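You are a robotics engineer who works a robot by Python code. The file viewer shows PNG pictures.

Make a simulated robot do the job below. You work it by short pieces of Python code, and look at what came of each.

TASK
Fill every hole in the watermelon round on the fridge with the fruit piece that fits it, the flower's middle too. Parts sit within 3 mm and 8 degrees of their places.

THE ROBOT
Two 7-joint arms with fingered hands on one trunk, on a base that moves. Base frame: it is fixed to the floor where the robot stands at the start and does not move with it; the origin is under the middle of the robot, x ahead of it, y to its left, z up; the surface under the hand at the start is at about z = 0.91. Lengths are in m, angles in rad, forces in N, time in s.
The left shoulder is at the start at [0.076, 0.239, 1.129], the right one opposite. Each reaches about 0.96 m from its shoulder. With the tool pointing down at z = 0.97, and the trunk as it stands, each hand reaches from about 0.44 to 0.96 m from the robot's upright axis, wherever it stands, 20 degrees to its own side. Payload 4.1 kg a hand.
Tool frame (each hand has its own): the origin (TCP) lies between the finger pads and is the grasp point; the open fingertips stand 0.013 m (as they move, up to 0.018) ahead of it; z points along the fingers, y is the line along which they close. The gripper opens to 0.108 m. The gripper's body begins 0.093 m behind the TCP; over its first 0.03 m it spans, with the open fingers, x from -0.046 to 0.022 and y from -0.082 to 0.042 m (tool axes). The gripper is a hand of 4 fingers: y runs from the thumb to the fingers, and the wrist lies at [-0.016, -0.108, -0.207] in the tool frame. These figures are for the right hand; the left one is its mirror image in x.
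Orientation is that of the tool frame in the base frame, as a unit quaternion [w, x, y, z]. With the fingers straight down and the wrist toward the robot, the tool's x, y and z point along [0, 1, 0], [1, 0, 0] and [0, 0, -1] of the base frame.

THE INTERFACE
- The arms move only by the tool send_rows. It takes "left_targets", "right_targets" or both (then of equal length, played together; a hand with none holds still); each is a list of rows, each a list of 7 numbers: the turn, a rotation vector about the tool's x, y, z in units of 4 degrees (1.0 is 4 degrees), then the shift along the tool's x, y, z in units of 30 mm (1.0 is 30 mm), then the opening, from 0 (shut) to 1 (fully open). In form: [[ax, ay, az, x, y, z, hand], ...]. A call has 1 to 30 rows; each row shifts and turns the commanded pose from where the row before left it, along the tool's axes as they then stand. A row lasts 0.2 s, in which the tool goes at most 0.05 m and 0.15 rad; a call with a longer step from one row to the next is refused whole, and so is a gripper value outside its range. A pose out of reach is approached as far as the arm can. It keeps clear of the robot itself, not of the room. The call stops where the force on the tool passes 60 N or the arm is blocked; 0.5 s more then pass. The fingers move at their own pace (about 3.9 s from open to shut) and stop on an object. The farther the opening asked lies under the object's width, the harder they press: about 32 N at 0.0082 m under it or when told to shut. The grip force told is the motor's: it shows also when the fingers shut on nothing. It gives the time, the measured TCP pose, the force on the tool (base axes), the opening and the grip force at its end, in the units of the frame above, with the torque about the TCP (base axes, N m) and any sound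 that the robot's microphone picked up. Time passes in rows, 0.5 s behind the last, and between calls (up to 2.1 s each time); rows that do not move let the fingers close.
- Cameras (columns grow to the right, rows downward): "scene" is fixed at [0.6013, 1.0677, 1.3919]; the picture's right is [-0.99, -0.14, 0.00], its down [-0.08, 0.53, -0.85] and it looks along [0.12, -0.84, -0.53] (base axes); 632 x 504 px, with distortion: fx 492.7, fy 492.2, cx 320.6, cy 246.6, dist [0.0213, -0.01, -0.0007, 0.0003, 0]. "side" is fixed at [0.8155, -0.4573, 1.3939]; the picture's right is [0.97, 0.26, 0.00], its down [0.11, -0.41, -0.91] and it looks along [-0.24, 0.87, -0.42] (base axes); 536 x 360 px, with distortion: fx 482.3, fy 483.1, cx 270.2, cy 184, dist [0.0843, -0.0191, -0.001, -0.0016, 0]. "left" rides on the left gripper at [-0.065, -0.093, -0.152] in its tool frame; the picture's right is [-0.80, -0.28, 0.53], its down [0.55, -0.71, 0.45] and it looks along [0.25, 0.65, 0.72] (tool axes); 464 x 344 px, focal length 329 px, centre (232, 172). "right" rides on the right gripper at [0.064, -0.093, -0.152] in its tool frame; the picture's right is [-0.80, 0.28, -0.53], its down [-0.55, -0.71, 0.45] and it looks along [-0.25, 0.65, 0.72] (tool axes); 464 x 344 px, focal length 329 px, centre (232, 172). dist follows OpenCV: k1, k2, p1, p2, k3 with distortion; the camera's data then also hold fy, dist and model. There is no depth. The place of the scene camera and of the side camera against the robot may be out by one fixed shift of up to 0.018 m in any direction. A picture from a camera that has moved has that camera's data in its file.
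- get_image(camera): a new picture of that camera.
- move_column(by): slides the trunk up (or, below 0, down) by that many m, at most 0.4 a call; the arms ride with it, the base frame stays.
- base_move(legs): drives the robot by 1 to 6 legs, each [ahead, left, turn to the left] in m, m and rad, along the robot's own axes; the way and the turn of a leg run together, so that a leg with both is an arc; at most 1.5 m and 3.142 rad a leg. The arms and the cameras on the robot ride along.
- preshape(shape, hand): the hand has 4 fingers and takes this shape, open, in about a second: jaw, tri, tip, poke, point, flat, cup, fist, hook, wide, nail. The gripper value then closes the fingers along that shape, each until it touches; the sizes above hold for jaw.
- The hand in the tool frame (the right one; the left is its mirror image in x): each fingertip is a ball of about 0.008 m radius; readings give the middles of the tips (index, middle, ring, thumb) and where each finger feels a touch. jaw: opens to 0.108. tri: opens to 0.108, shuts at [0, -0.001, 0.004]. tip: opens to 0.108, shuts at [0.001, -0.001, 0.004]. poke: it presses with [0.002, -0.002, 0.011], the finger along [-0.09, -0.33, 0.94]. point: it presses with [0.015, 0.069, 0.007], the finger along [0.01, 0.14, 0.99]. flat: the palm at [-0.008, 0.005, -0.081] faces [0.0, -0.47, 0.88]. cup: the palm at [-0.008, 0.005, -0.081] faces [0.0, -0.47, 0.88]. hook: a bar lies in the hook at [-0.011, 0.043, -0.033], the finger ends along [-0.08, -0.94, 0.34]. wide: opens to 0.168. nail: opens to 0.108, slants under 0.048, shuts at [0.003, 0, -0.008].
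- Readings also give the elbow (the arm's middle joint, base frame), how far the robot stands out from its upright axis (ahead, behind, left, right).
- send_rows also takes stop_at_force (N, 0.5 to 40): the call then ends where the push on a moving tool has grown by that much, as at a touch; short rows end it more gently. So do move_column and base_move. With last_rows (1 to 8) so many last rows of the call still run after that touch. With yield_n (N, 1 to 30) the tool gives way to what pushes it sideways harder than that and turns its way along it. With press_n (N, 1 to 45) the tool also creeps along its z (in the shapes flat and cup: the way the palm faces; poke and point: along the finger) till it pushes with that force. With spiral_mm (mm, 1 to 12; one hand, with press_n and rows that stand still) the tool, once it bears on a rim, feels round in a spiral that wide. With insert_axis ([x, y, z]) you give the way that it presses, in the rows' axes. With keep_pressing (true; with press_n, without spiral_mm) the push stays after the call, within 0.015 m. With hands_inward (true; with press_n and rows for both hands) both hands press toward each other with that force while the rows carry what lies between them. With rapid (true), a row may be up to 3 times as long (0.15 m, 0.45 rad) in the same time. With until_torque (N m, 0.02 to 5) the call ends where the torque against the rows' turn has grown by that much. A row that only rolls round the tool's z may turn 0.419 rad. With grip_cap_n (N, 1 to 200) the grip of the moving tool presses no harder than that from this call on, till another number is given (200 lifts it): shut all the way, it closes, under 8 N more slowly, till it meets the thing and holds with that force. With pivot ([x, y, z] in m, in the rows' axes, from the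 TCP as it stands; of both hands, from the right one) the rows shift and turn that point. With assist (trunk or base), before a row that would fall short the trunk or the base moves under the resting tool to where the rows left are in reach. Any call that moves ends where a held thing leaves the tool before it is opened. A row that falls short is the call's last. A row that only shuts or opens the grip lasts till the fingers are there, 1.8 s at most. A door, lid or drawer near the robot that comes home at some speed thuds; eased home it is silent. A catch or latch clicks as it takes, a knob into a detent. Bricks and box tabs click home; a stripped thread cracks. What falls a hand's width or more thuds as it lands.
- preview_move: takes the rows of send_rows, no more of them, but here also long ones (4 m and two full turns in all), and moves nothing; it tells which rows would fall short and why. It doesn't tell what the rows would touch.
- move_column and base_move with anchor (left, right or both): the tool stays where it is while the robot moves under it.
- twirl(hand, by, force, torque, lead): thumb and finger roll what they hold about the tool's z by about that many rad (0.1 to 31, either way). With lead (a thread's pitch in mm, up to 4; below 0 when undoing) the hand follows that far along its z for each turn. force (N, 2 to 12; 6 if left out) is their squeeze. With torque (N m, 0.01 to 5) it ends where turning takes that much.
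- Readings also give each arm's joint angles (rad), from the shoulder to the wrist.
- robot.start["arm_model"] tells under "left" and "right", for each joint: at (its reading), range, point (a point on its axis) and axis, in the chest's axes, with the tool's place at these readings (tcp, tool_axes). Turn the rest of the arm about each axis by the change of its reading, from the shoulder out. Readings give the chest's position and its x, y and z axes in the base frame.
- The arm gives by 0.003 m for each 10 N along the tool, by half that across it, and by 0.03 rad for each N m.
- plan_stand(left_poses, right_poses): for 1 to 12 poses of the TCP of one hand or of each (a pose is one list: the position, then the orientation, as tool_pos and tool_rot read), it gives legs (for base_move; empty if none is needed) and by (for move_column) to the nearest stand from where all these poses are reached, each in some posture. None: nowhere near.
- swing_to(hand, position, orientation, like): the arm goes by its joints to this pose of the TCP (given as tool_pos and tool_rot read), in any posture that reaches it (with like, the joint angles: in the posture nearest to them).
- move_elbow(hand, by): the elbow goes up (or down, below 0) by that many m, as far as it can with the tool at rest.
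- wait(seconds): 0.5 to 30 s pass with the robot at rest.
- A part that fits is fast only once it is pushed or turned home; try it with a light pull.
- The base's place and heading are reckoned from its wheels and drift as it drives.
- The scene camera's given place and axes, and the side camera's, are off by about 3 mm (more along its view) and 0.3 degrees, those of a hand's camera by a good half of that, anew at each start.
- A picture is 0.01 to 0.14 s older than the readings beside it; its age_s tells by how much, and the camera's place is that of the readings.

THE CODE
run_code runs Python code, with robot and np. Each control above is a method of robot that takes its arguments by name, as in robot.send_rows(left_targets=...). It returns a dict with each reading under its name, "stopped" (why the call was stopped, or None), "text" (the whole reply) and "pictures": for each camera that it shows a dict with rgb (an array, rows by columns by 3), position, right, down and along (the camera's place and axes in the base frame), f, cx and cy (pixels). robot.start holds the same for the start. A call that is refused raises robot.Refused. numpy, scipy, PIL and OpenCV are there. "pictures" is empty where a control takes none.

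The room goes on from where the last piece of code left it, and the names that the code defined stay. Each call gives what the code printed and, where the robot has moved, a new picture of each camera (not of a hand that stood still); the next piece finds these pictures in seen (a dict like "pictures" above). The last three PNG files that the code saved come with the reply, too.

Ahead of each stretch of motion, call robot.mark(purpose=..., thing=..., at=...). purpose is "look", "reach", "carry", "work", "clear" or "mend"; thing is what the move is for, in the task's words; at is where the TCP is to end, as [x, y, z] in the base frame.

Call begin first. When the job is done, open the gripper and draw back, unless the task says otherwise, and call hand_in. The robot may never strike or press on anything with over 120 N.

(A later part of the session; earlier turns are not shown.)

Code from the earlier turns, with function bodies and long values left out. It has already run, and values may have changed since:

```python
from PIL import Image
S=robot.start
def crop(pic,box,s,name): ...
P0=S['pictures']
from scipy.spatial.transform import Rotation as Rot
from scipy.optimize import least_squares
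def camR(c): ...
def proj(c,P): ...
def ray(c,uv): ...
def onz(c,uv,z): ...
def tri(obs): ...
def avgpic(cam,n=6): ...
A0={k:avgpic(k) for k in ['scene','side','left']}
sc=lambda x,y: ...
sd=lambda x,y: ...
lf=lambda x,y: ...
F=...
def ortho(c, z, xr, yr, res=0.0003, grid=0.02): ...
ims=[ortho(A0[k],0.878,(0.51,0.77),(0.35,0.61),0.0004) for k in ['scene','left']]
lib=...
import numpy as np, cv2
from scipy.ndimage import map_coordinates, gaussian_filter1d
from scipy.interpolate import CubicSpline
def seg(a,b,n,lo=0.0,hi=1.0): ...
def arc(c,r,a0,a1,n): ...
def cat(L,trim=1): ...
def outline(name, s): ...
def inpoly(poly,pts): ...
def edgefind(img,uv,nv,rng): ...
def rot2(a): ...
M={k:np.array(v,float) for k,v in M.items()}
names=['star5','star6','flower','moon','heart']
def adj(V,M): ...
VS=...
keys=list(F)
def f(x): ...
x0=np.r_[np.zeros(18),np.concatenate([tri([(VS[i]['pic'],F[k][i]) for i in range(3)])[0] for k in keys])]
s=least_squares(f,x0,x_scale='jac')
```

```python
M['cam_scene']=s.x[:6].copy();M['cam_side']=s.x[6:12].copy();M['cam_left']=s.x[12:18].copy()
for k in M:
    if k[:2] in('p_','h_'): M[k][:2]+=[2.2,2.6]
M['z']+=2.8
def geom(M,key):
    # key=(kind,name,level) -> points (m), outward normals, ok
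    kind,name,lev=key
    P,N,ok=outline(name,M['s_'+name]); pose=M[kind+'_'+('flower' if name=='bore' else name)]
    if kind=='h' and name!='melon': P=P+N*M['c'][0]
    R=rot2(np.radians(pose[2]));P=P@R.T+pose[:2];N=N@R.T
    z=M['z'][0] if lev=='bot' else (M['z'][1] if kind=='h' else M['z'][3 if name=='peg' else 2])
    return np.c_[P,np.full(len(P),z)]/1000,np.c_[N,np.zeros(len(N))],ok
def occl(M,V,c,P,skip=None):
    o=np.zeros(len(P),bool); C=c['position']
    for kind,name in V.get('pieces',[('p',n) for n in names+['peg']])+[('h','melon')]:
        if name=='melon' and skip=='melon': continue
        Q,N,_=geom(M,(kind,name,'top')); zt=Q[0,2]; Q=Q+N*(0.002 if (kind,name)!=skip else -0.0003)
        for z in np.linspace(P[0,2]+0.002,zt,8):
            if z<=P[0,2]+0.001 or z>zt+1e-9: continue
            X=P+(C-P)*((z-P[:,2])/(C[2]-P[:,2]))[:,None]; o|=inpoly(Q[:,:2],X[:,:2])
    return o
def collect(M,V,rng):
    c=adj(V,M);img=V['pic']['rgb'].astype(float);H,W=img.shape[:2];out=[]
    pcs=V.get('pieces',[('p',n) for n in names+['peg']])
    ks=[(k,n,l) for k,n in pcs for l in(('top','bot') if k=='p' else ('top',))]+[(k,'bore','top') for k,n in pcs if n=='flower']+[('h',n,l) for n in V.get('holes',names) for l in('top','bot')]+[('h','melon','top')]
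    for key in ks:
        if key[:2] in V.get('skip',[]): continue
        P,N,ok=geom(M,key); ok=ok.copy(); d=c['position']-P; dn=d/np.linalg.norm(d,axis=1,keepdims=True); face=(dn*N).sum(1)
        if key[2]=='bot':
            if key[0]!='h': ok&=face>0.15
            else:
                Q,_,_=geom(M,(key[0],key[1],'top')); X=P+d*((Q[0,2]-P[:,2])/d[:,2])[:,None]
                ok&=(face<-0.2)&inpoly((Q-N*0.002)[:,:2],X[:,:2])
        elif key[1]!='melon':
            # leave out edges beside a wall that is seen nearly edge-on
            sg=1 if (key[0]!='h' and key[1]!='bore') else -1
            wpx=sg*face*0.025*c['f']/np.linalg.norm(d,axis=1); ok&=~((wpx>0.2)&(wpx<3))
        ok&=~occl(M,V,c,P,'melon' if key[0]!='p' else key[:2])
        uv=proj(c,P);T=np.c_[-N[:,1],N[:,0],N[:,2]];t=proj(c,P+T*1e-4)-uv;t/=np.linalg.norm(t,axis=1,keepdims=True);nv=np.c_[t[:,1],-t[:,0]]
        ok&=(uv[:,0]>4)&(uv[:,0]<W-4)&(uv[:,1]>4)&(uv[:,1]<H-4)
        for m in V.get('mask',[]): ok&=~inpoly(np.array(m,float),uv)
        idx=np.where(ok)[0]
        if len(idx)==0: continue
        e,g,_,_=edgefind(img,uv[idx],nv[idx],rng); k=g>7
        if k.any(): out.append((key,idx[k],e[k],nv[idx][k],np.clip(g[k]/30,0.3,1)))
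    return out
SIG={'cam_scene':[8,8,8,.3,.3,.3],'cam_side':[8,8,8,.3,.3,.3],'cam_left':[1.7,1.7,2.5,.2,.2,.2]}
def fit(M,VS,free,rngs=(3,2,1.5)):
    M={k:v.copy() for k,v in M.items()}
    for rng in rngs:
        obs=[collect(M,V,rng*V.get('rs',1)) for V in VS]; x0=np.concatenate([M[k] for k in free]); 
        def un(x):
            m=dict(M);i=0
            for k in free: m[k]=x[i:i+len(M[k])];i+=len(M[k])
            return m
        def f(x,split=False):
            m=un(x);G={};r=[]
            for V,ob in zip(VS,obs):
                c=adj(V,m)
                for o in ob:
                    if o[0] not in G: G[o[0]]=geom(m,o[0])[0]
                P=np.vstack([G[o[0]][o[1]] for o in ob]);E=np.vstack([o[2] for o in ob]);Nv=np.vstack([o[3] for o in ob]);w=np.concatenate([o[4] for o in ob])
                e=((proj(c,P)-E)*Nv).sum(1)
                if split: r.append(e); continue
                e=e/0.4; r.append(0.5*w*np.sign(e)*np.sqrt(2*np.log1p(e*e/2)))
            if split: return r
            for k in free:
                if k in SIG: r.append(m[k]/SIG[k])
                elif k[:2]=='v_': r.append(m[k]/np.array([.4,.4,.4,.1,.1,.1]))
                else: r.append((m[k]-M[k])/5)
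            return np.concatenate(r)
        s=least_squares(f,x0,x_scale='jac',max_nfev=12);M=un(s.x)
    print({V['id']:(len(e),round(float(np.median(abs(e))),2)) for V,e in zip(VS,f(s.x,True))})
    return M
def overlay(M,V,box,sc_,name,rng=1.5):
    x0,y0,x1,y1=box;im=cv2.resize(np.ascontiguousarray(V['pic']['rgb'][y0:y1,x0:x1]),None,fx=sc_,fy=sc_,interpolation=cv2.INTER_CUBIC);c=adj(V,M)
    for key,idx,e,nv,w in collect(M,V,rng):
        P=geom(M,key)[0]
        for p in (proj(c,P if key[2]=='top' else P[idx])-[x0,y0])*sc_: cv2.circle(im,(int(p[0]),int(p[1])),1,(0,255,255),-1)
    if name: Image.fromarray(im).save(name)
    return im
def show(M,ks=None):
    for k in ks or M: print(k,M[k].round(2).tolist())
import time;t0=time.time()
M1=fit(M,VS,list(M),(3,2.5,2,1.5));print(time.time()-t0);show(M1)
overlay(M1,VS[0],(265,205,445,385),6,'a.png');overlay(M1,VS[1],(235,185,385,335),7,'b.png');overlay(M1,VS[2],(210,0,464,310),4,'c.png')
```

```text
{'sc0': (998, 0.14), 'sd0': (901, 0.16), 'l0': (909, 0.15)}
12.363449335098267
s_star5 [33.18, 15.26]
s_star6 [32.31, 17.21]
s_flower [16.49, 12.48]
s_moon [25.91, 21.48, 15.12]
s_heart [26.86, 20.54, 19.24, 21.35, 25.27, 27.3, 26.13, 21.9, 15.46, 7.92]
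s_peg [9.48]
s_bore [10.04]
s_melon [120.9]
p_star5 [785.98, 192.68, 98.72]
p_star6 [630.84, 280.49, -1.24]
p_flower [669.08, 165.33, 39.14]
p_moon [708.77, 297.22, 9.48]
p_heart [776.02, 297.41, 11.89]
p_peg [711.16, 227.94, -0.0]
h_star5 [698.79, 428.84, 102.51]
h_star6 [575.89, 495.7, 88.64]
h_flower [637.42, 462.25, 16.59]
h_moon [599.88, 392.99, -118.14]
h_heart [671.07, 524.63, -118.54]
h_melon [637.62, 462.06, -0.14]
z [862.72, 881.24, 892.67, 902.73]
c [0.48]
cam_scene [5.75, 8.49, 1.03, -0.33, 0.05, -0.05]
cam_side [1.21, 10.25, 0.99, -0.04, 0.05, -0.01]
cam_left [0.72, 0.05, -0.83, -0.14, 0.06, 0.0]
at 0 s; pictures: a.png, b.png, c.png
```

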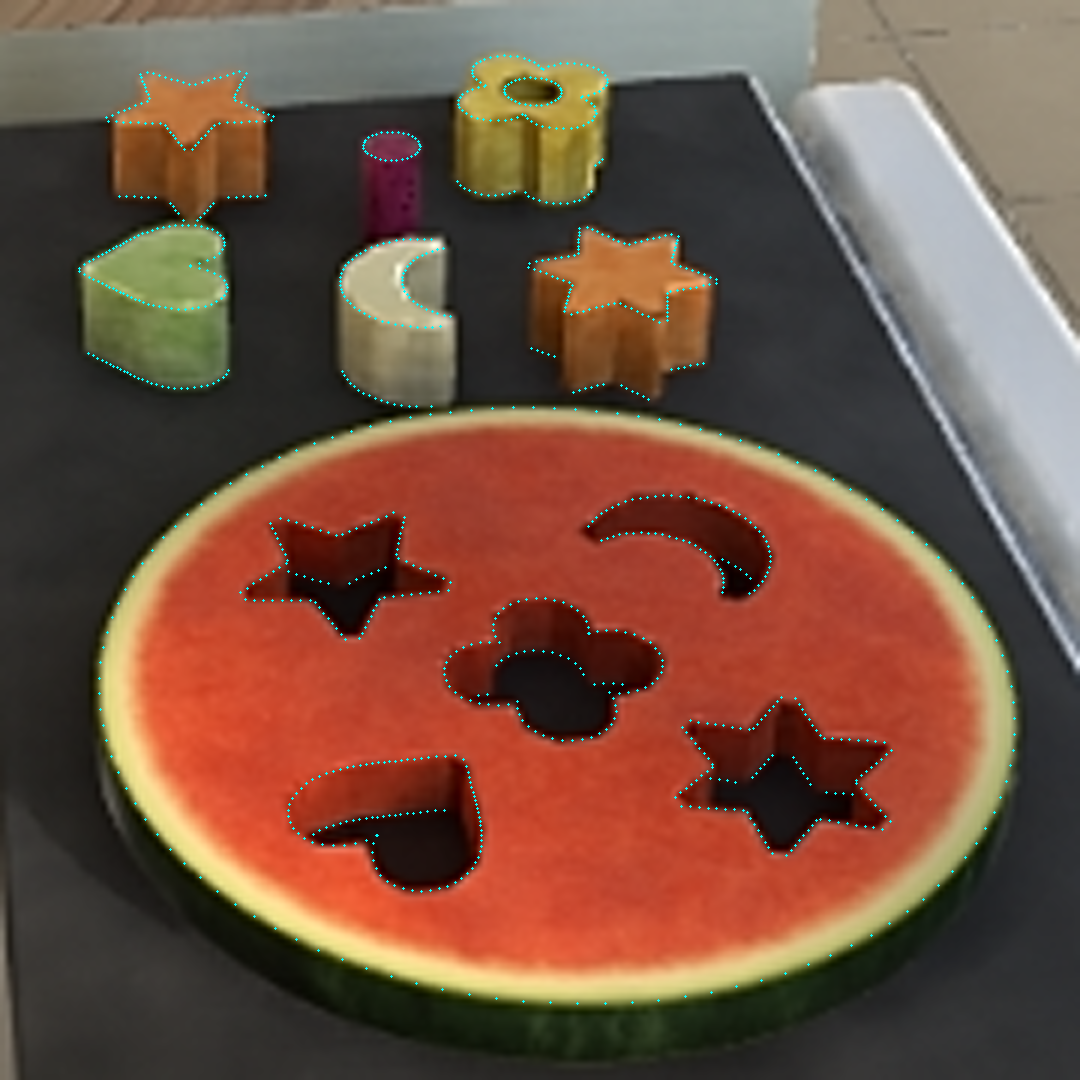

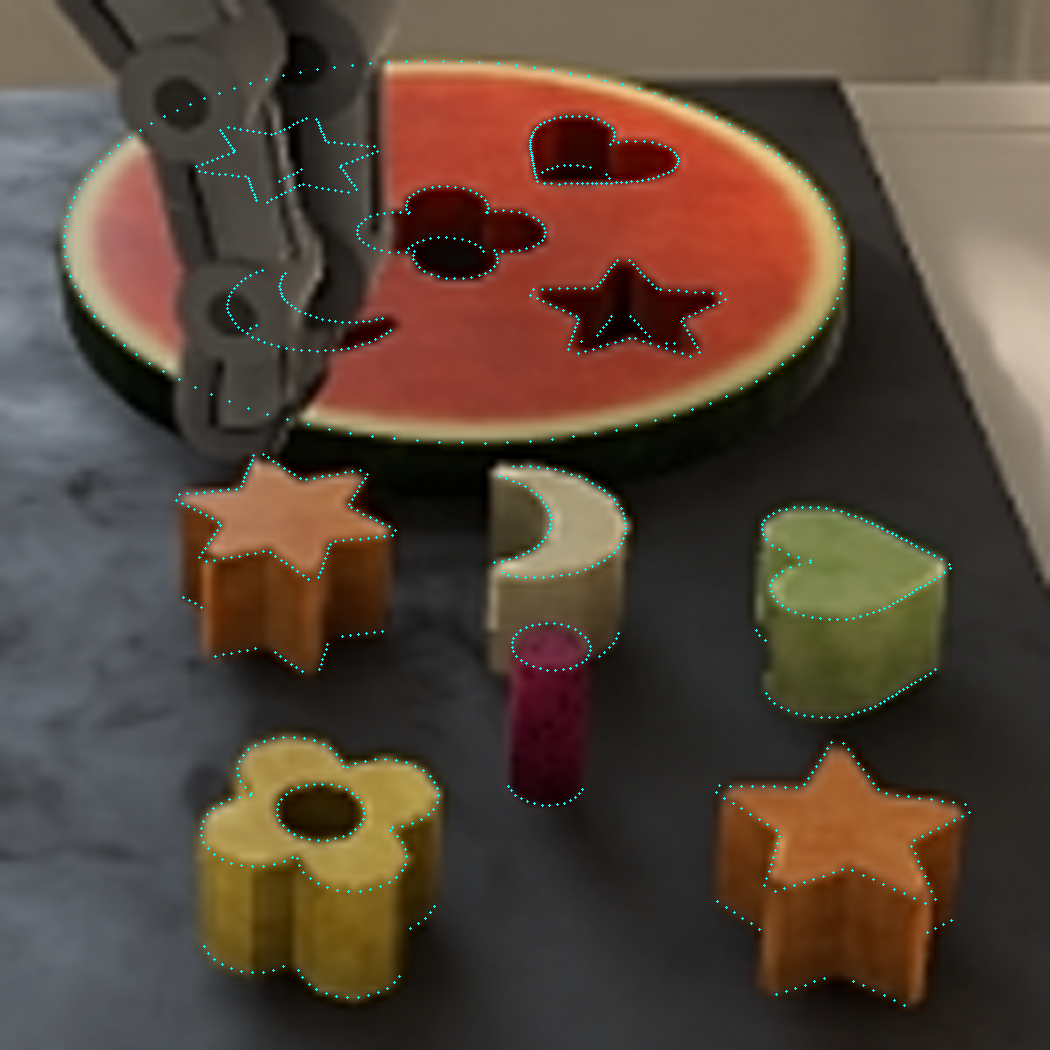

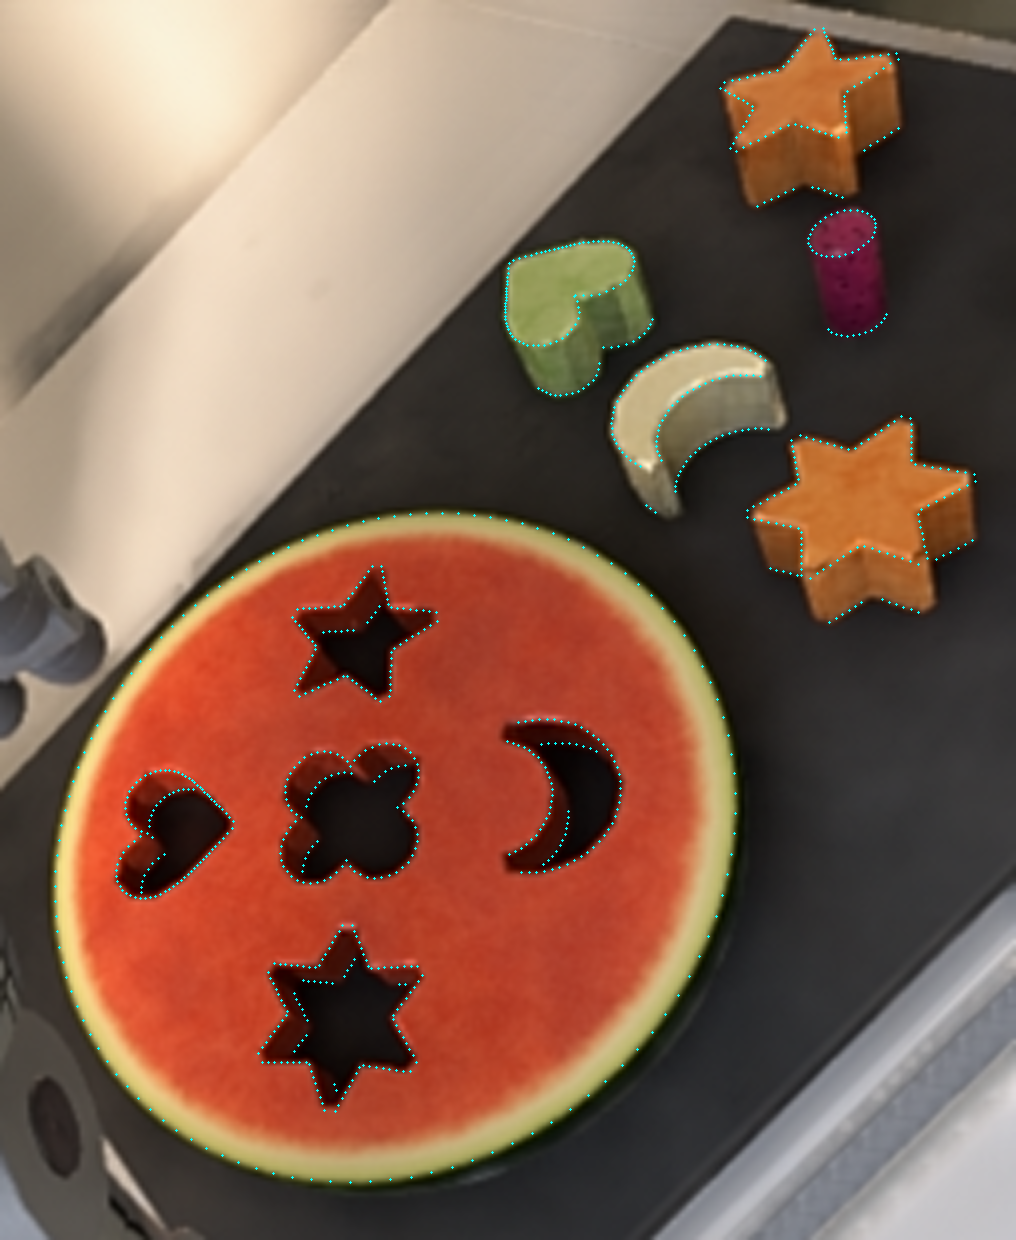

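```python
M=M1
VS[1]['mask']=[[(250,180),(293,180),(293,222),(280,246),(260,252),(255,215)]]
AM=S['arm_model']['left'];qa=np.array(AM['at']);rg=np.array(AM['range'])
def Rt(psi):
    p=np.radians(psi);y=np.array([np.cos(p),np.sin(p),0]);z=np.array([0,0,-1.]);return np.c_[np.cross(y,z),y,z]
def q2R(q): return Rot.from_quat([q[1],q[2],q[3],q[0]]).as_matrix()
def R2q(R): q=Rot.from_matrix(R).as_quat();return [q[3],q[0],q[1],q[2]]
def fk(q,dz=0):
    R=np.eye(3);t=np.zeros(3);pts=[]
    for i in range(7):
        p=np.array(AM['point'][i]);a=np.array(AM['axis'][i]);pts.append(R@p+t)
        r=Rot.from_rotvec(a/np.linalg.norm(a)*(q[i]-qa[i])).as_matrix(); t=t+R@(p-r@p);R=R@r
    C=np.array(S['chest axes']).T;c=np.array(S['chest position'])+[0,0,dz]
    return C@(R@np.array(AM['tcp'])+t)+c, C@R@np.array(AM['tool_axes']).T, [C@p+c for p in pts]
def ik(p,R,q0,dz=0):
    def f(q):
        a,B,_=fk(q,dz);return np.r_[(a-p)*100,Rot.from_matrix(B@R.T).as_rotvec()*30,(q-q0)*0.1, 0.1*((q-rg.mean(1))/(np.ptp(rg,axis=1)/2))**6]
    s=least_squares(f,np.clip(q0,rg[:,0]+1e-3,rg[:,1]-1e-3),bounds=(rg[:,0],rg[:,1]));return s.x,np.linalg.norm(s.fun[:6])
print(fk(qa)[0])
for dz in (0,0.15):
    q=qa.copy();cur=np.array([.49,.46,1.12,0])
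    for tg in [(.631,.28,.89,-31),(.576,.496,.89,-1),(.669,.165,.89,-6),(.637,.462,.89,-28),(.776,.297,.89,12),(.671,.525,.89,-118.5),(.709,.297,.89,9.5),(.6,.393,.89,-118)]:
        for u in np.linspace(0.1,1,10):
            w=cur+(np.array(tg)-cur)*u;q,e=ik(w[:3],Rt(w[3]),q,dz)
        cur=np.array(tg);print(dz,tg,q.round(2),round(e,3),fk(q,dz)[2][3].round(2))
def rows_for(p,R,poses,g):
    rows=[]
    for i,(p1,R1) in enumerate(poses):
        rows.append([*(np.degrees(Rot.from_matrix(R.T@R1).as_rotvec())/4),*(R.T@(np.array(p1)-p)/0.03),float(g[i] if np.ndim(g) else g)]);p=np.array(p1);R=R1
    return [[float(v) for v in r] for r in rows]
p0=np.array(S['left_tool_pos']);R0=q2R(S['left_tool_rot'])
for seq in ([(.776,.297,.89,12),(.72,.41,.94,-53),(.671,.525,.92,-118.5),(.671,.525,.89,-118.5)],[(.709,.297,.89,9.5),(.65,.35,.94,-53),(.6,.393,.92,-118),(.6,.393,.89,-118)]):
    r=robot.preview_move(left_targets=rows_for(p0,R0,[(t[:3],Rt(t[3])) for t in seq],0.5));print(r['text'])
```

```text
[0.48698742 0.4608949  1.12262306]
0 (0.631, 0.28, 0.89, -31) [ 0.65  1.07 -0.54  2.06  1.07 -1.23  0.38] 0.0 [0.28 0.54 1.  ]
0 (0.576, 0.496, 0.89, -1) [ 0.2   1.39 -0.23  2.04  1.04 -1.07  0.63] 0.0 [0.14 0.61 1.06]
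0 (0.669, 0.165, 0.89, -6) [ 0.9   0.82 -0.85  2.    0.69 -1.48  1.06] 0.0 [0.37 0.46 1.  ]
0 (0.637, 0.462, 0.89, -28) [ 0.61  1.4  -0.6   1.8   1.48 -0.93  0.  ] 0.0 [0.21 0.6  1.1 ]
0 (0.776, 0.297, 0.89, 12) [ 0.98  0.87 -0.85  1.58  0.73 -1.35  1.04] 0.0 [0.38 0.46 1.03]
0 (0.671, 0.525, 0.89, -118.5) [ 1.29  0.86 -0.85  0.36  1.74 -2.01 -2.21] 1.797 [0.42 0.43 1.13]
0 (0.709, 0.297, 0.89, 9.5) [ 1.53  0.33 -2.57  0.03  2.82 -1.19  0.12] 16.475 [0.47 0.24 1.1 ]
0 (0.6, 0.393, 0.89, -118) [ 1.46  0.67 -2.03  0.2   2.86 -2.01 -2.23] 7.605 [0.45 0.36 1.13]
0.15 (0.631, 0.28, 0.89, -31) [ 0.43  0.85 -0.55  1.89  0.83 -1.09  0.22] 0.0 [0.24 0.5  1.06]
0.15 (0.576, 0.496, 0.89, -1) [ 0.1   1.04 -0.24  1.88  0.75 -1.02  0.47] 0.0 [0.13 0.56 1.08]
0.15 (0.669, 0.165, 0.89, -6) [ 0.56  0.53 -0.69  1.79  0.33 -1.36  0.79] 0.0 [0.3  0.39 1.01]
0.15 (0.637, 0.462, 0.89, -28) [ 0.38  1.09 -0.45  1.65  1.22 -0.92 -0.14] 0.0 [0.21 0.56 1.12]
0.15 (0.776, 0.297, 0.89, 12) [ 0.71  0.57 -0.6   1.36  0.38 -1.22  0.83] 0.0 [0.35 0.4  1.05]
0.15 (0.671, 0.525, 0.89, -118.5) [ 1.08  0.76 -0.7   0.36  1.58 -1.81 -2.3 ] 3.633 [0.41 0.42 1.2 ]
0.15 (0.709, 0.297, 0.89, 9.5) [ 1.29  0.25 -2.57  0.03  2.8  -0.88  0.15] 14.414 [0.45 0.24 1.16]
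0.15 (0.6, 0.393, 0.89, -118) [ 1.22  0.52 -2.03  0.03  2.86 -1.86 -2.37] 4.91 [0.44 0.33 1.17]
left hand would fall short: row 3, 4 (row 3: joint 6 at its end (1 is at the shoulder); short by 0.026 m and 0.227 rad; no clear posture reaches the last pose from here; it does with the base 0.1 m ahead and 0.0 to the left; it does with the tool turned by [0.454, -0.244, 0.0] rad about the base axes; with assist the robot looks for a place from which the rows are in reach)
left fingertips at the last pose, as now bent (base frame): [[0.633, 0.475, 0.887], [0.649, 0.465, 0.887], [0.665, 0.457, 0.891], [0.705, 0.575, 0.89]]
every row is in reach
left fingertips at the last pose, as now bent (base frame): [[0.563, 0.343, 0.887], [0.579, 0.333, 0.887], [0.595, 0.324, 0.891], [0.634, 0.443, 0.889]]
at 0 s; pictures: scene, side
```

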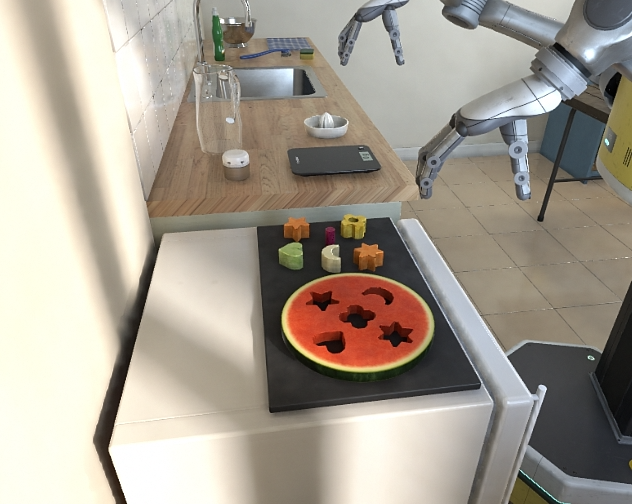

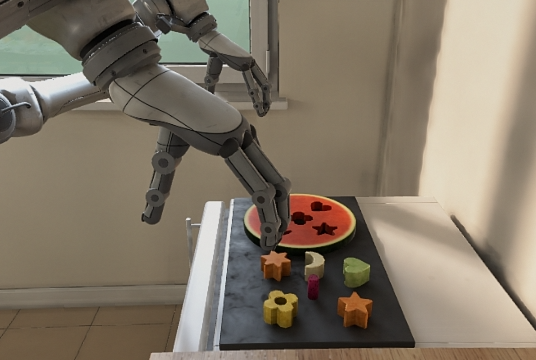

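```python
last=S; LOG=[]
def state(r=None):
    r=r or last; return np.array(r['left_tool_pos']),q2R(r['left_tool_rot'])
def yaw(R): return np.degrees(np.arctan2(R[1,1],R[0,1]))
def rep(r):
    global last; last=r; LOG.append({k:v for k,v in r.items() if k!='pictures'}); p,R=state(r)
    print('t',r['t'],'stopped',r['stopped'],'pos',(p*1000).round(1),'psi %.2f'%yaw(R),'zaxis',R[:2,2].round(4),'F',r['left_force'],'w',r['left_grip_width'],'gf',r['left_grip_force'])
    print('  tips',(np.array(r['left_fingertips'])*1000).round(1).tolist(),'q',r['left_joint angles'])
    for k in r:
        if k not in S and not k.startswith('right'): print('  ',k,r[k])
def path(wps,vmax=0.035,wmax=6.5,rnd=0.03,nmin=3,ramp=3):
    # wps: rows of x,y,z (m), psi (deg); corners rounded, eased in and out
    W=np.array(wps,float);sc=np.array([1/vmax]*3+[1/wmax]);pts=[W[0]]
    for i in range(1,len(W)-1):
        la=np.linalg.norm(W[i,:3]-W[i-1,:3]);lb=np.linalg.norm(W[i+1,:3]-W[i,:3])
        a=W[i]+(W[i-1]-W[i])*min(.5,rnd/la);b=W[i]+(W[i+1]-W[i])*min(.5,rnd/lb)
        pts+=[(1-u)**2*a+2*u*(1-u)*W[i]+u*u*b for u in np.linspace(0,1,12)]
    pts=np.array(pts+[W[-1]]);d=np.diff(pts,axis=0)*sc
    s=np.r_[0,np.cumsum(np.maximum(np.linalg.norm(d[:,:3],axis=1),abs(d[:,3]))+1e-9)]
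    n=nmin
    while True:
        k=np.arange(n)+.5;v=np.minimum(1,np.minimum(k,n-k)/ramp)
        if v.sum()>=s[-1]: break
        n+=1
    u=np.cumsum(v)/v.sum()*s[-1]
    return np.array([np.interp(u,s,pts[:,j]) for j in range(4)]).T
def mkrows(wps,g,tilt=None,**pk):
    p,R=state();P=path([[*p,yaw(R)]]+[list(w) for w in wps],**pk);n=len(P)
    e0=Rot.from_matrix(Rt(yaw(R)).T@R).as_rotvec();e1=np.zeros(3) if tilt is None else (e0 if isinstance(tilt,str) else np.array(tilt))
    poses=[(w[:3],Rt(w[3])@Rot.from_rotvec(e0+(e1-e0)*(i+1)/n).as_matrix()) for i,w in enumerate(P)]
    return rows_for(p,R,poses,g(P) if callable(g) else g)
def go(wps,g,tilt=None,pk={},**kw):
    rows=mkrows(wps,g,tilt,**pk);r=robot.send_rows(left_targets=rows,**kw);print(len(rows),'rows');rep(r);return r
x,y,h=M['p_star6'];tgt=[x/1000,y/1000,0.945]
robot.mark(purpose='reach',thing='six-pointed star fruit piece',at=tgt)
rep(robot.preshape(shape='tip',hand='left'))
r=go([[*tgt,h-30]],0.5);print(r['text'])
```

```text
t 0.9 stopped None pos [ 490.8  462.7 1119.3] psi -0.00 zaxis [-0.0028 -0.0028] F [0.8, 0.0, 0.8] w 0.1038 gf 0.1
  tips [[-0.9, 60.1, 4.4], [10.4, -3.5, -46.3], [27.1, -8.0, -57.3], [7.4, -60.8, 2.0]] q [0.272, 1.503, 0.38, 2.236, 1.485, -1.628, 0.709]
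12 rows
t 4.5 stopped None pos [631.7 281.4 944.1] psi -30.92 zaxis [0.0042 0.0047] F [0.9, -0.4, 0.6] w 0.053 gf 0.0
  tips [[0.3, 33.3, 4.5], [10.5, -4.2, -51.3], [27.3, -9.1, -60.1], [2.5, -35.0, 3.1]] q [0.707, 1.07, -0.443, 2.094, 1.147, -1.36, 0.393]
   left joints allow a turn about the tool's z of [3.316, -2.443]
t: 4.5
left_tool_pos: [0.6317, 0.2814, 0.9441]
left_tool_rot: [-0.001, 0.87, 0.493, 0.003]
left_force: [0.9, -0.4, 0.6]
left_moment: [-0.01, -0.02, 0.01]
left_grip_width: 0.053
left_grip_force: 0.0
left_shape: tip
left_fingertips: [[0.0003, 0.0333, 0.0045], [0.0105, -0.0042, -0.0513], [0.0273, -0.0091, -0.0601], [0.0025, -0.035, 0.0031]]
left_joint angles: [0.707, 1.07, -0.443, 2.094, 1.147, -1.36, 0.393]
left_elbow: [0.291, 0.5421, 1.0187]
right_tool_pos: [0.6585, -0.0669, 1.1712]
right_tool_rot: [0.0, 0.707, 0.707, -0.002]
right_force: [-0.4, 0.1, 0.8]
right_moment: [0.03, -0.02, -0.03]
right_grip_width: 0.1078
right_grip_force: 0.0
right_shape: jaw
right_fingertips: [[0.0089, 0.061, 0.0041], [-0.0101, 0.0618, 0.0036], [-0.028, 0.0617, -0.0006], [-0.007, -0.0609, 0.0023]]
right_joint angles: [1.691, 0.813, -0.908, 1.482, -1.92, 1.695, -2.192]
right_elbow: [0.4363, -0.3695, 1.2581]
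left joints allow a turn about the tool's z of: [3.316, -2.443]
trunk travel left (down, up): [-0.635, 0.305]
robot x, y, heading: [0.0016, 0.0008, -0.006]
stands out: [0.74, 0.289, 0.625, 0.452]
chest position: [0.0046, 0.0006, 1.1278]
chest axes: [[1.0, 0.0, -0.0044], [0.0, 1.0, -0.0009], [0.0044, 0.0009, 1.0]]
at 4 s; pictures: scene, left, side
```

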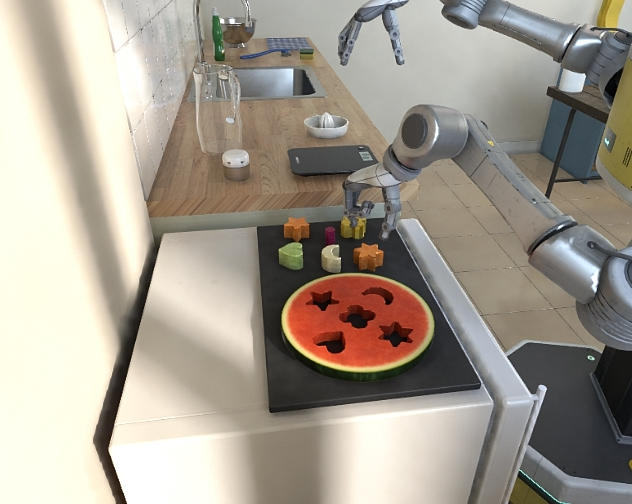

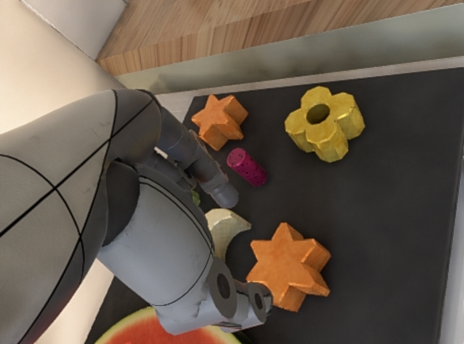

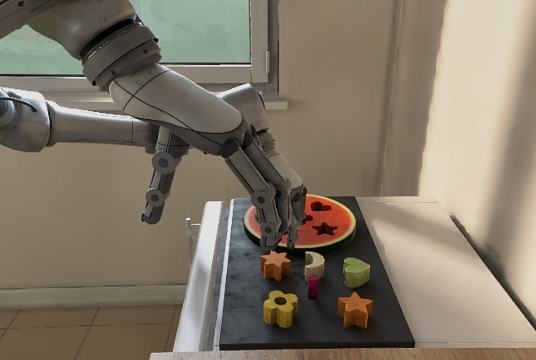

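```python
V=dict(id='l1',cam='left',pic=seen['left'],rs=1.5,skip=[('p','heart')],mask=[[(0,125),(110,85),(155,88),(200,132),(242,195),(236,210),(212,212),(220,255),(240,278),(270,282),(277,305),(265,344),(0,344)]])
VS.append(V);M['v_l1']=np.zeros(6);M['v_l0']=np.zeros(6)
overlay(M,V,(170,70,380,330),4,'a.png')
M1=fit(M,[V],['v_l1','cam_left'],(4,3,2));show(M1,['v_l1','cam_left'])
M1=fit(M1,VS,list(M),(3,2,1.5));show(M1)
im=overlay(M1,V,(170,70,380,330),4,None)
def drawtips(im,M,V,r,box,s):
    p,R=state(r);c=adj(V,M)
    for t in np.array(r['left_fingertips']):
        P=p+R@t;u=(proj(c,P)[0]-box[:2])*s;cv2.circle(im,(int(u[0]),int(u[1])),int(s*0.008*c['f']/np.linalg.norm(P-c['position'])),(255,0,0),1)
    return im
Image.fromarray(drawtips(im,M1,V,last,(170,70),4)).save('b.png')
```

```text
{'l1': (347, 0.2)}
v_l1 [-0.03, 0.03, 0.04, 0.0, -0.03, -0.02]
cam_left [-0.33, 0.41, -2.06, -0.1, 0.09, -0.06]
{'sc0': (1001, 0.14), 'sd0': (823, 0.15), 'l0': (908, 0.15), 'l1': (344, 0.15)}
s_star5 [33.38, 15.39]
s_star6 [32.49, 17.32]
s_flower [16.57, 12.65]
s_moon [26.05, 21.53, 15.11]
s_heart [27.4, 20.93, 19.6, 21.69, 25.47, 27.29, 25.87, 21.57, 15.22, 9.57]
s_peg [9.48]
s_bore [9.9]
s_melon [121.44]
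p_star5 [786.73, 191.5, 98.85]
p_star6 [630.97, 279.73, -1.17]
p_flower [669.5, 164.15, 39.26]
p_moon [709.34, 296.67, 9.89]
p_heart [776.49, 296.62, 11.92]
p_peg [711.63, 226.95, -0.0]
h_star5 [699.33, 428.77, 102.48]
h_star6 [575.91, 496.01, 88.61]
h_flower [637.7, 462.36, 16.55]
h_moon [599.93, 392.87, -118.23]
h_heart [671.7, 525.32, -118.53]
h_melon [637.89, 462.18, 0.54]
z [861.13, 879.75, 891.16, 901.17]
c [0.44]
cam_scene [5.84, 11.2, 1.61, -0.33, 0.05, -0.07]
cam_side [1.83, 6.34, 1.36, -0.05, 0.03, 0.0]
cam_left [0.76, 0.4, -1.63, -0.14, 0.07, -0.04]
v_l1 [0.03, 0.04, 0.09, 0.01, -0.05, -0.01]
v_l0 [-0.06, -0.08, -0.09, -0.03, 0.0, -0.01]
at 4 s; pictures: a.png, b.png
```

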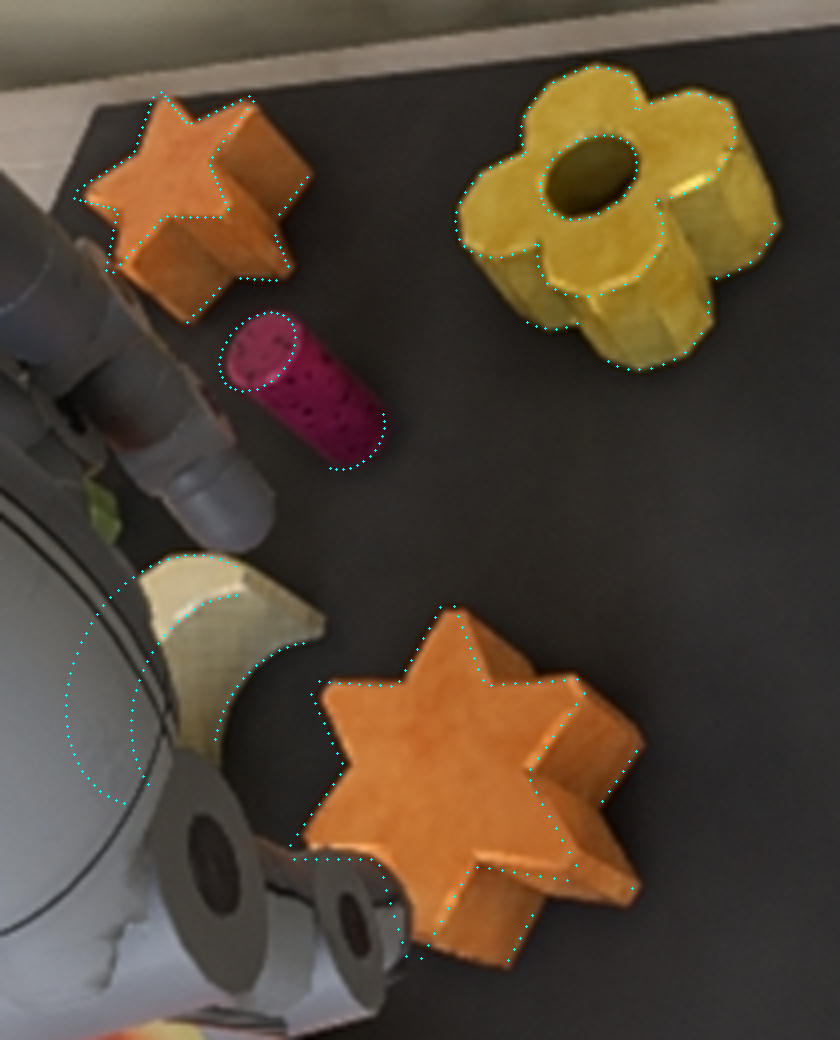

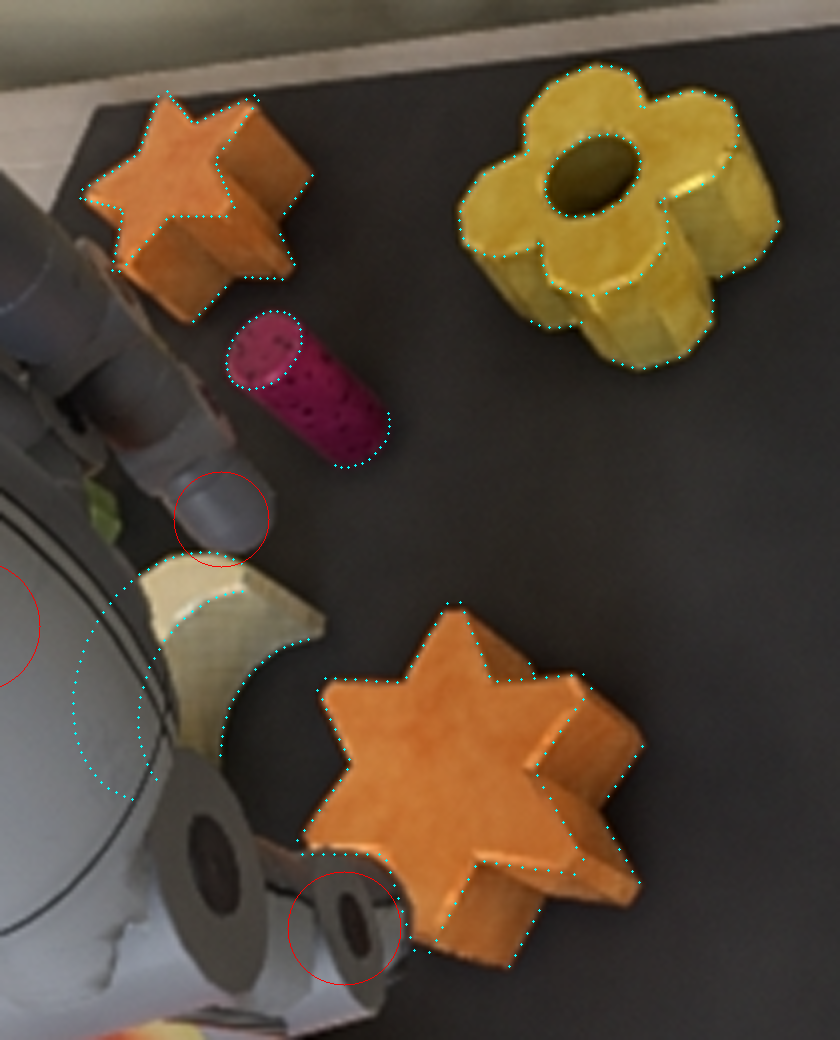

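```python
M=M1
def tcp_for(xy,psi,off,z):
    p=np.r_[xy,0]-Rt(psi)@np.r_[off,0]; return [p[0]/1000,p[1]/1000,z/1000]
x,y,h=M['p_star6'];psi=h-30+1;tgt=tcp_for([x,y],psi,[1.0,-0.85],888.5)
robot.mark(purpose='reach',thing='six-pointed star fruit piece',at=tgt)
rows=mkrows([[*tgt,psi]],0.5,vmax=0.018,ramp=2)
rows+=[[0,0,0,0,0,0,0.2]]*2
r=robot.send_rows(left_targets=rows,grip_cap_n=6);rep(r);print(tgt,r['text'])
crop(r['pictures']['left'],(150,150,350,344),5,'a.png')
crop(r['pictures']['scene'],(320,190,420,290),8,'b.png');
```

```text
t 7.3 stopped None pos [632.1 276.8 890.1] psi -30.51 zaxis [-0.005  -0.0074] F [0.6, 0.5, 0.2] w 0.0219 gf 0.2
  tips [[0.0, 18.4, 3.9], [9.0, -3.8, -51.6], [27.4, -6.6, -58.8], [1.4, -20.0, 2.2]] q [0.625, 1.025, -0.487, 2.073, 1.052, -1.286, 0.382]
   left_mean force [-0.38, -0.37, 0.14]
   left joints allow a turn about the tool's z of [3.491, -2.269]
[np.float64(0.6312008060470169), np.float64(0.2784392255203597), 0.8885] t: 7.3
left_tool_pos: [0.6321, 0.2768, 0.8901]
left_tool_rot: [0.002, 0.868, 0.496, -0.004]
left_force: [0.6, 0.5, 0.2]
left_mean force: [-0.38, -0.37, 0.14]
left_moment: [-0.03, 0.0, 0.0]
left_grip_width: 0.0219
left_grip_force: 0.2
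left_shape: tip
left_fingertips: [[0.0, 0.0184, 0.0039], [0.009, -0.0038, -0.0516], [0.0274, -0.0066, -0.0588], [0.0014, -0.02, 0.0022]]
left_joint angles: [0.625, 1.025, -0.487, 2.073, 1.052, -1.286, 0.382]
left_elbow: [0.2793, 0.5352, 0.9891]
right_tool_pos: [0.6585, -0.0669, 1.1712]
right_tool_rot: [0.0, 0.707, 0.707, -0.002]
right_force: [0.1, 0.2, 0.1]
right_mean force: [-0.1, -0.4, 0.36]
right_moment: [0.02, -0.04, 0.02]
right_grip_width: 0.1078
right_grip_force: 0.0
right_shape: jaw
right_fingertips: [[0.0089, 0.061, 0.0041], [-0.0101, 0.0618, 0.0036], [-0.028, 0.0617, -0.0006], [-0.007, -0.0609, 0.0023]]
right_joint angles: [1.691, 0.813, -0.908, 1.482, -1.92, 1.695, -2.192]
right_elbow: [0.4363, -0.3695, 1.2581]
left joints allow a turn about the tool's z of: [3.491, -2.269]
trunk travel left (down, up): [-0.635, 0.305]
robot x, y, heading: [0.0016, 0.0008, -0.006]
stands out: [0.74, 0.289, 0.621, 0.452]
chest position: [0.0046, 0.0005, 1.1278]
chest axes: [[1.0, 0.0, -0.0044], [0.0, 1.0, -0.0009], [0.0044, 0.0009, 1.0]]
Traceback (most recent call last):
  File "code9", line 10, in <module>
    crop(r['pictures']['left'],(150,150,350,344),5,'a.png')
         ~~~~~~~~~~~~~^^^^^^^^
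KeyError: 'left'
at 7 s; pictures: scene, left, side
```

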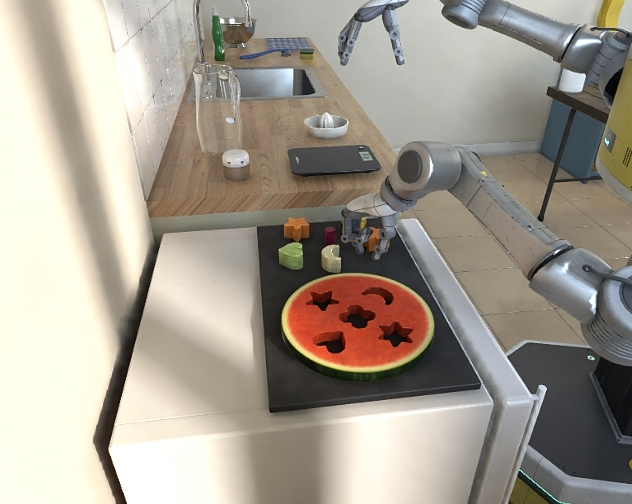

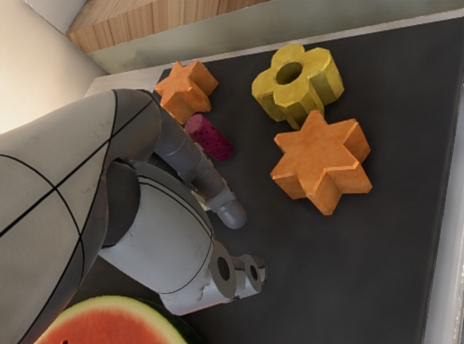

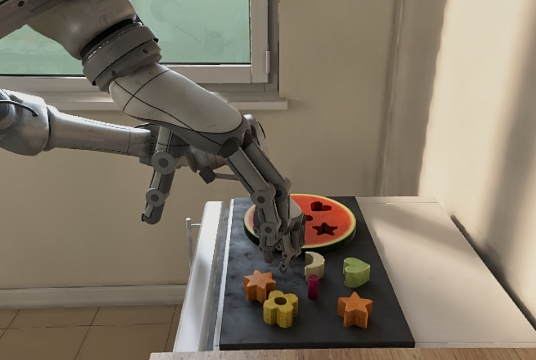

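```python
P2=dict(seen);r2=last
Vl=dict(id='l2',cam='left',pic=P2['left']);Vs=dict(id='sc2',cam='scene',pic=P2['scene']);Vd=dict(id='sd2',cam='side',pic=P2['side'])
def view(M,V,r,box,s,keys,name):
    im=crop(V['pic'],box,s,name);c=adj(V,M)
    for key in keys:
        for p in (proj(c,geom(M,key)[0])-box[:2])*s: cv2.circle(im,(int(p[0]),int(p[1])),1,(0,255,255),-1)
    if r is not None: drawtips(im,M,V,r,box,s)
    Image.fromarray(im).save(name);return im
ks=[('p',n,'top') for n in names+['peg']]
view(M,Vl,r2,(130,30,390,330),4,ks,'a.png');view(M,Vs,r2,(310,190,410,290),10,ks,'b.png');view(M,Vd,r2,(235,225,335,335),10,ks,'c.png');
```

```text
at 7 s; pictures: a.png, b.png, c.png
```

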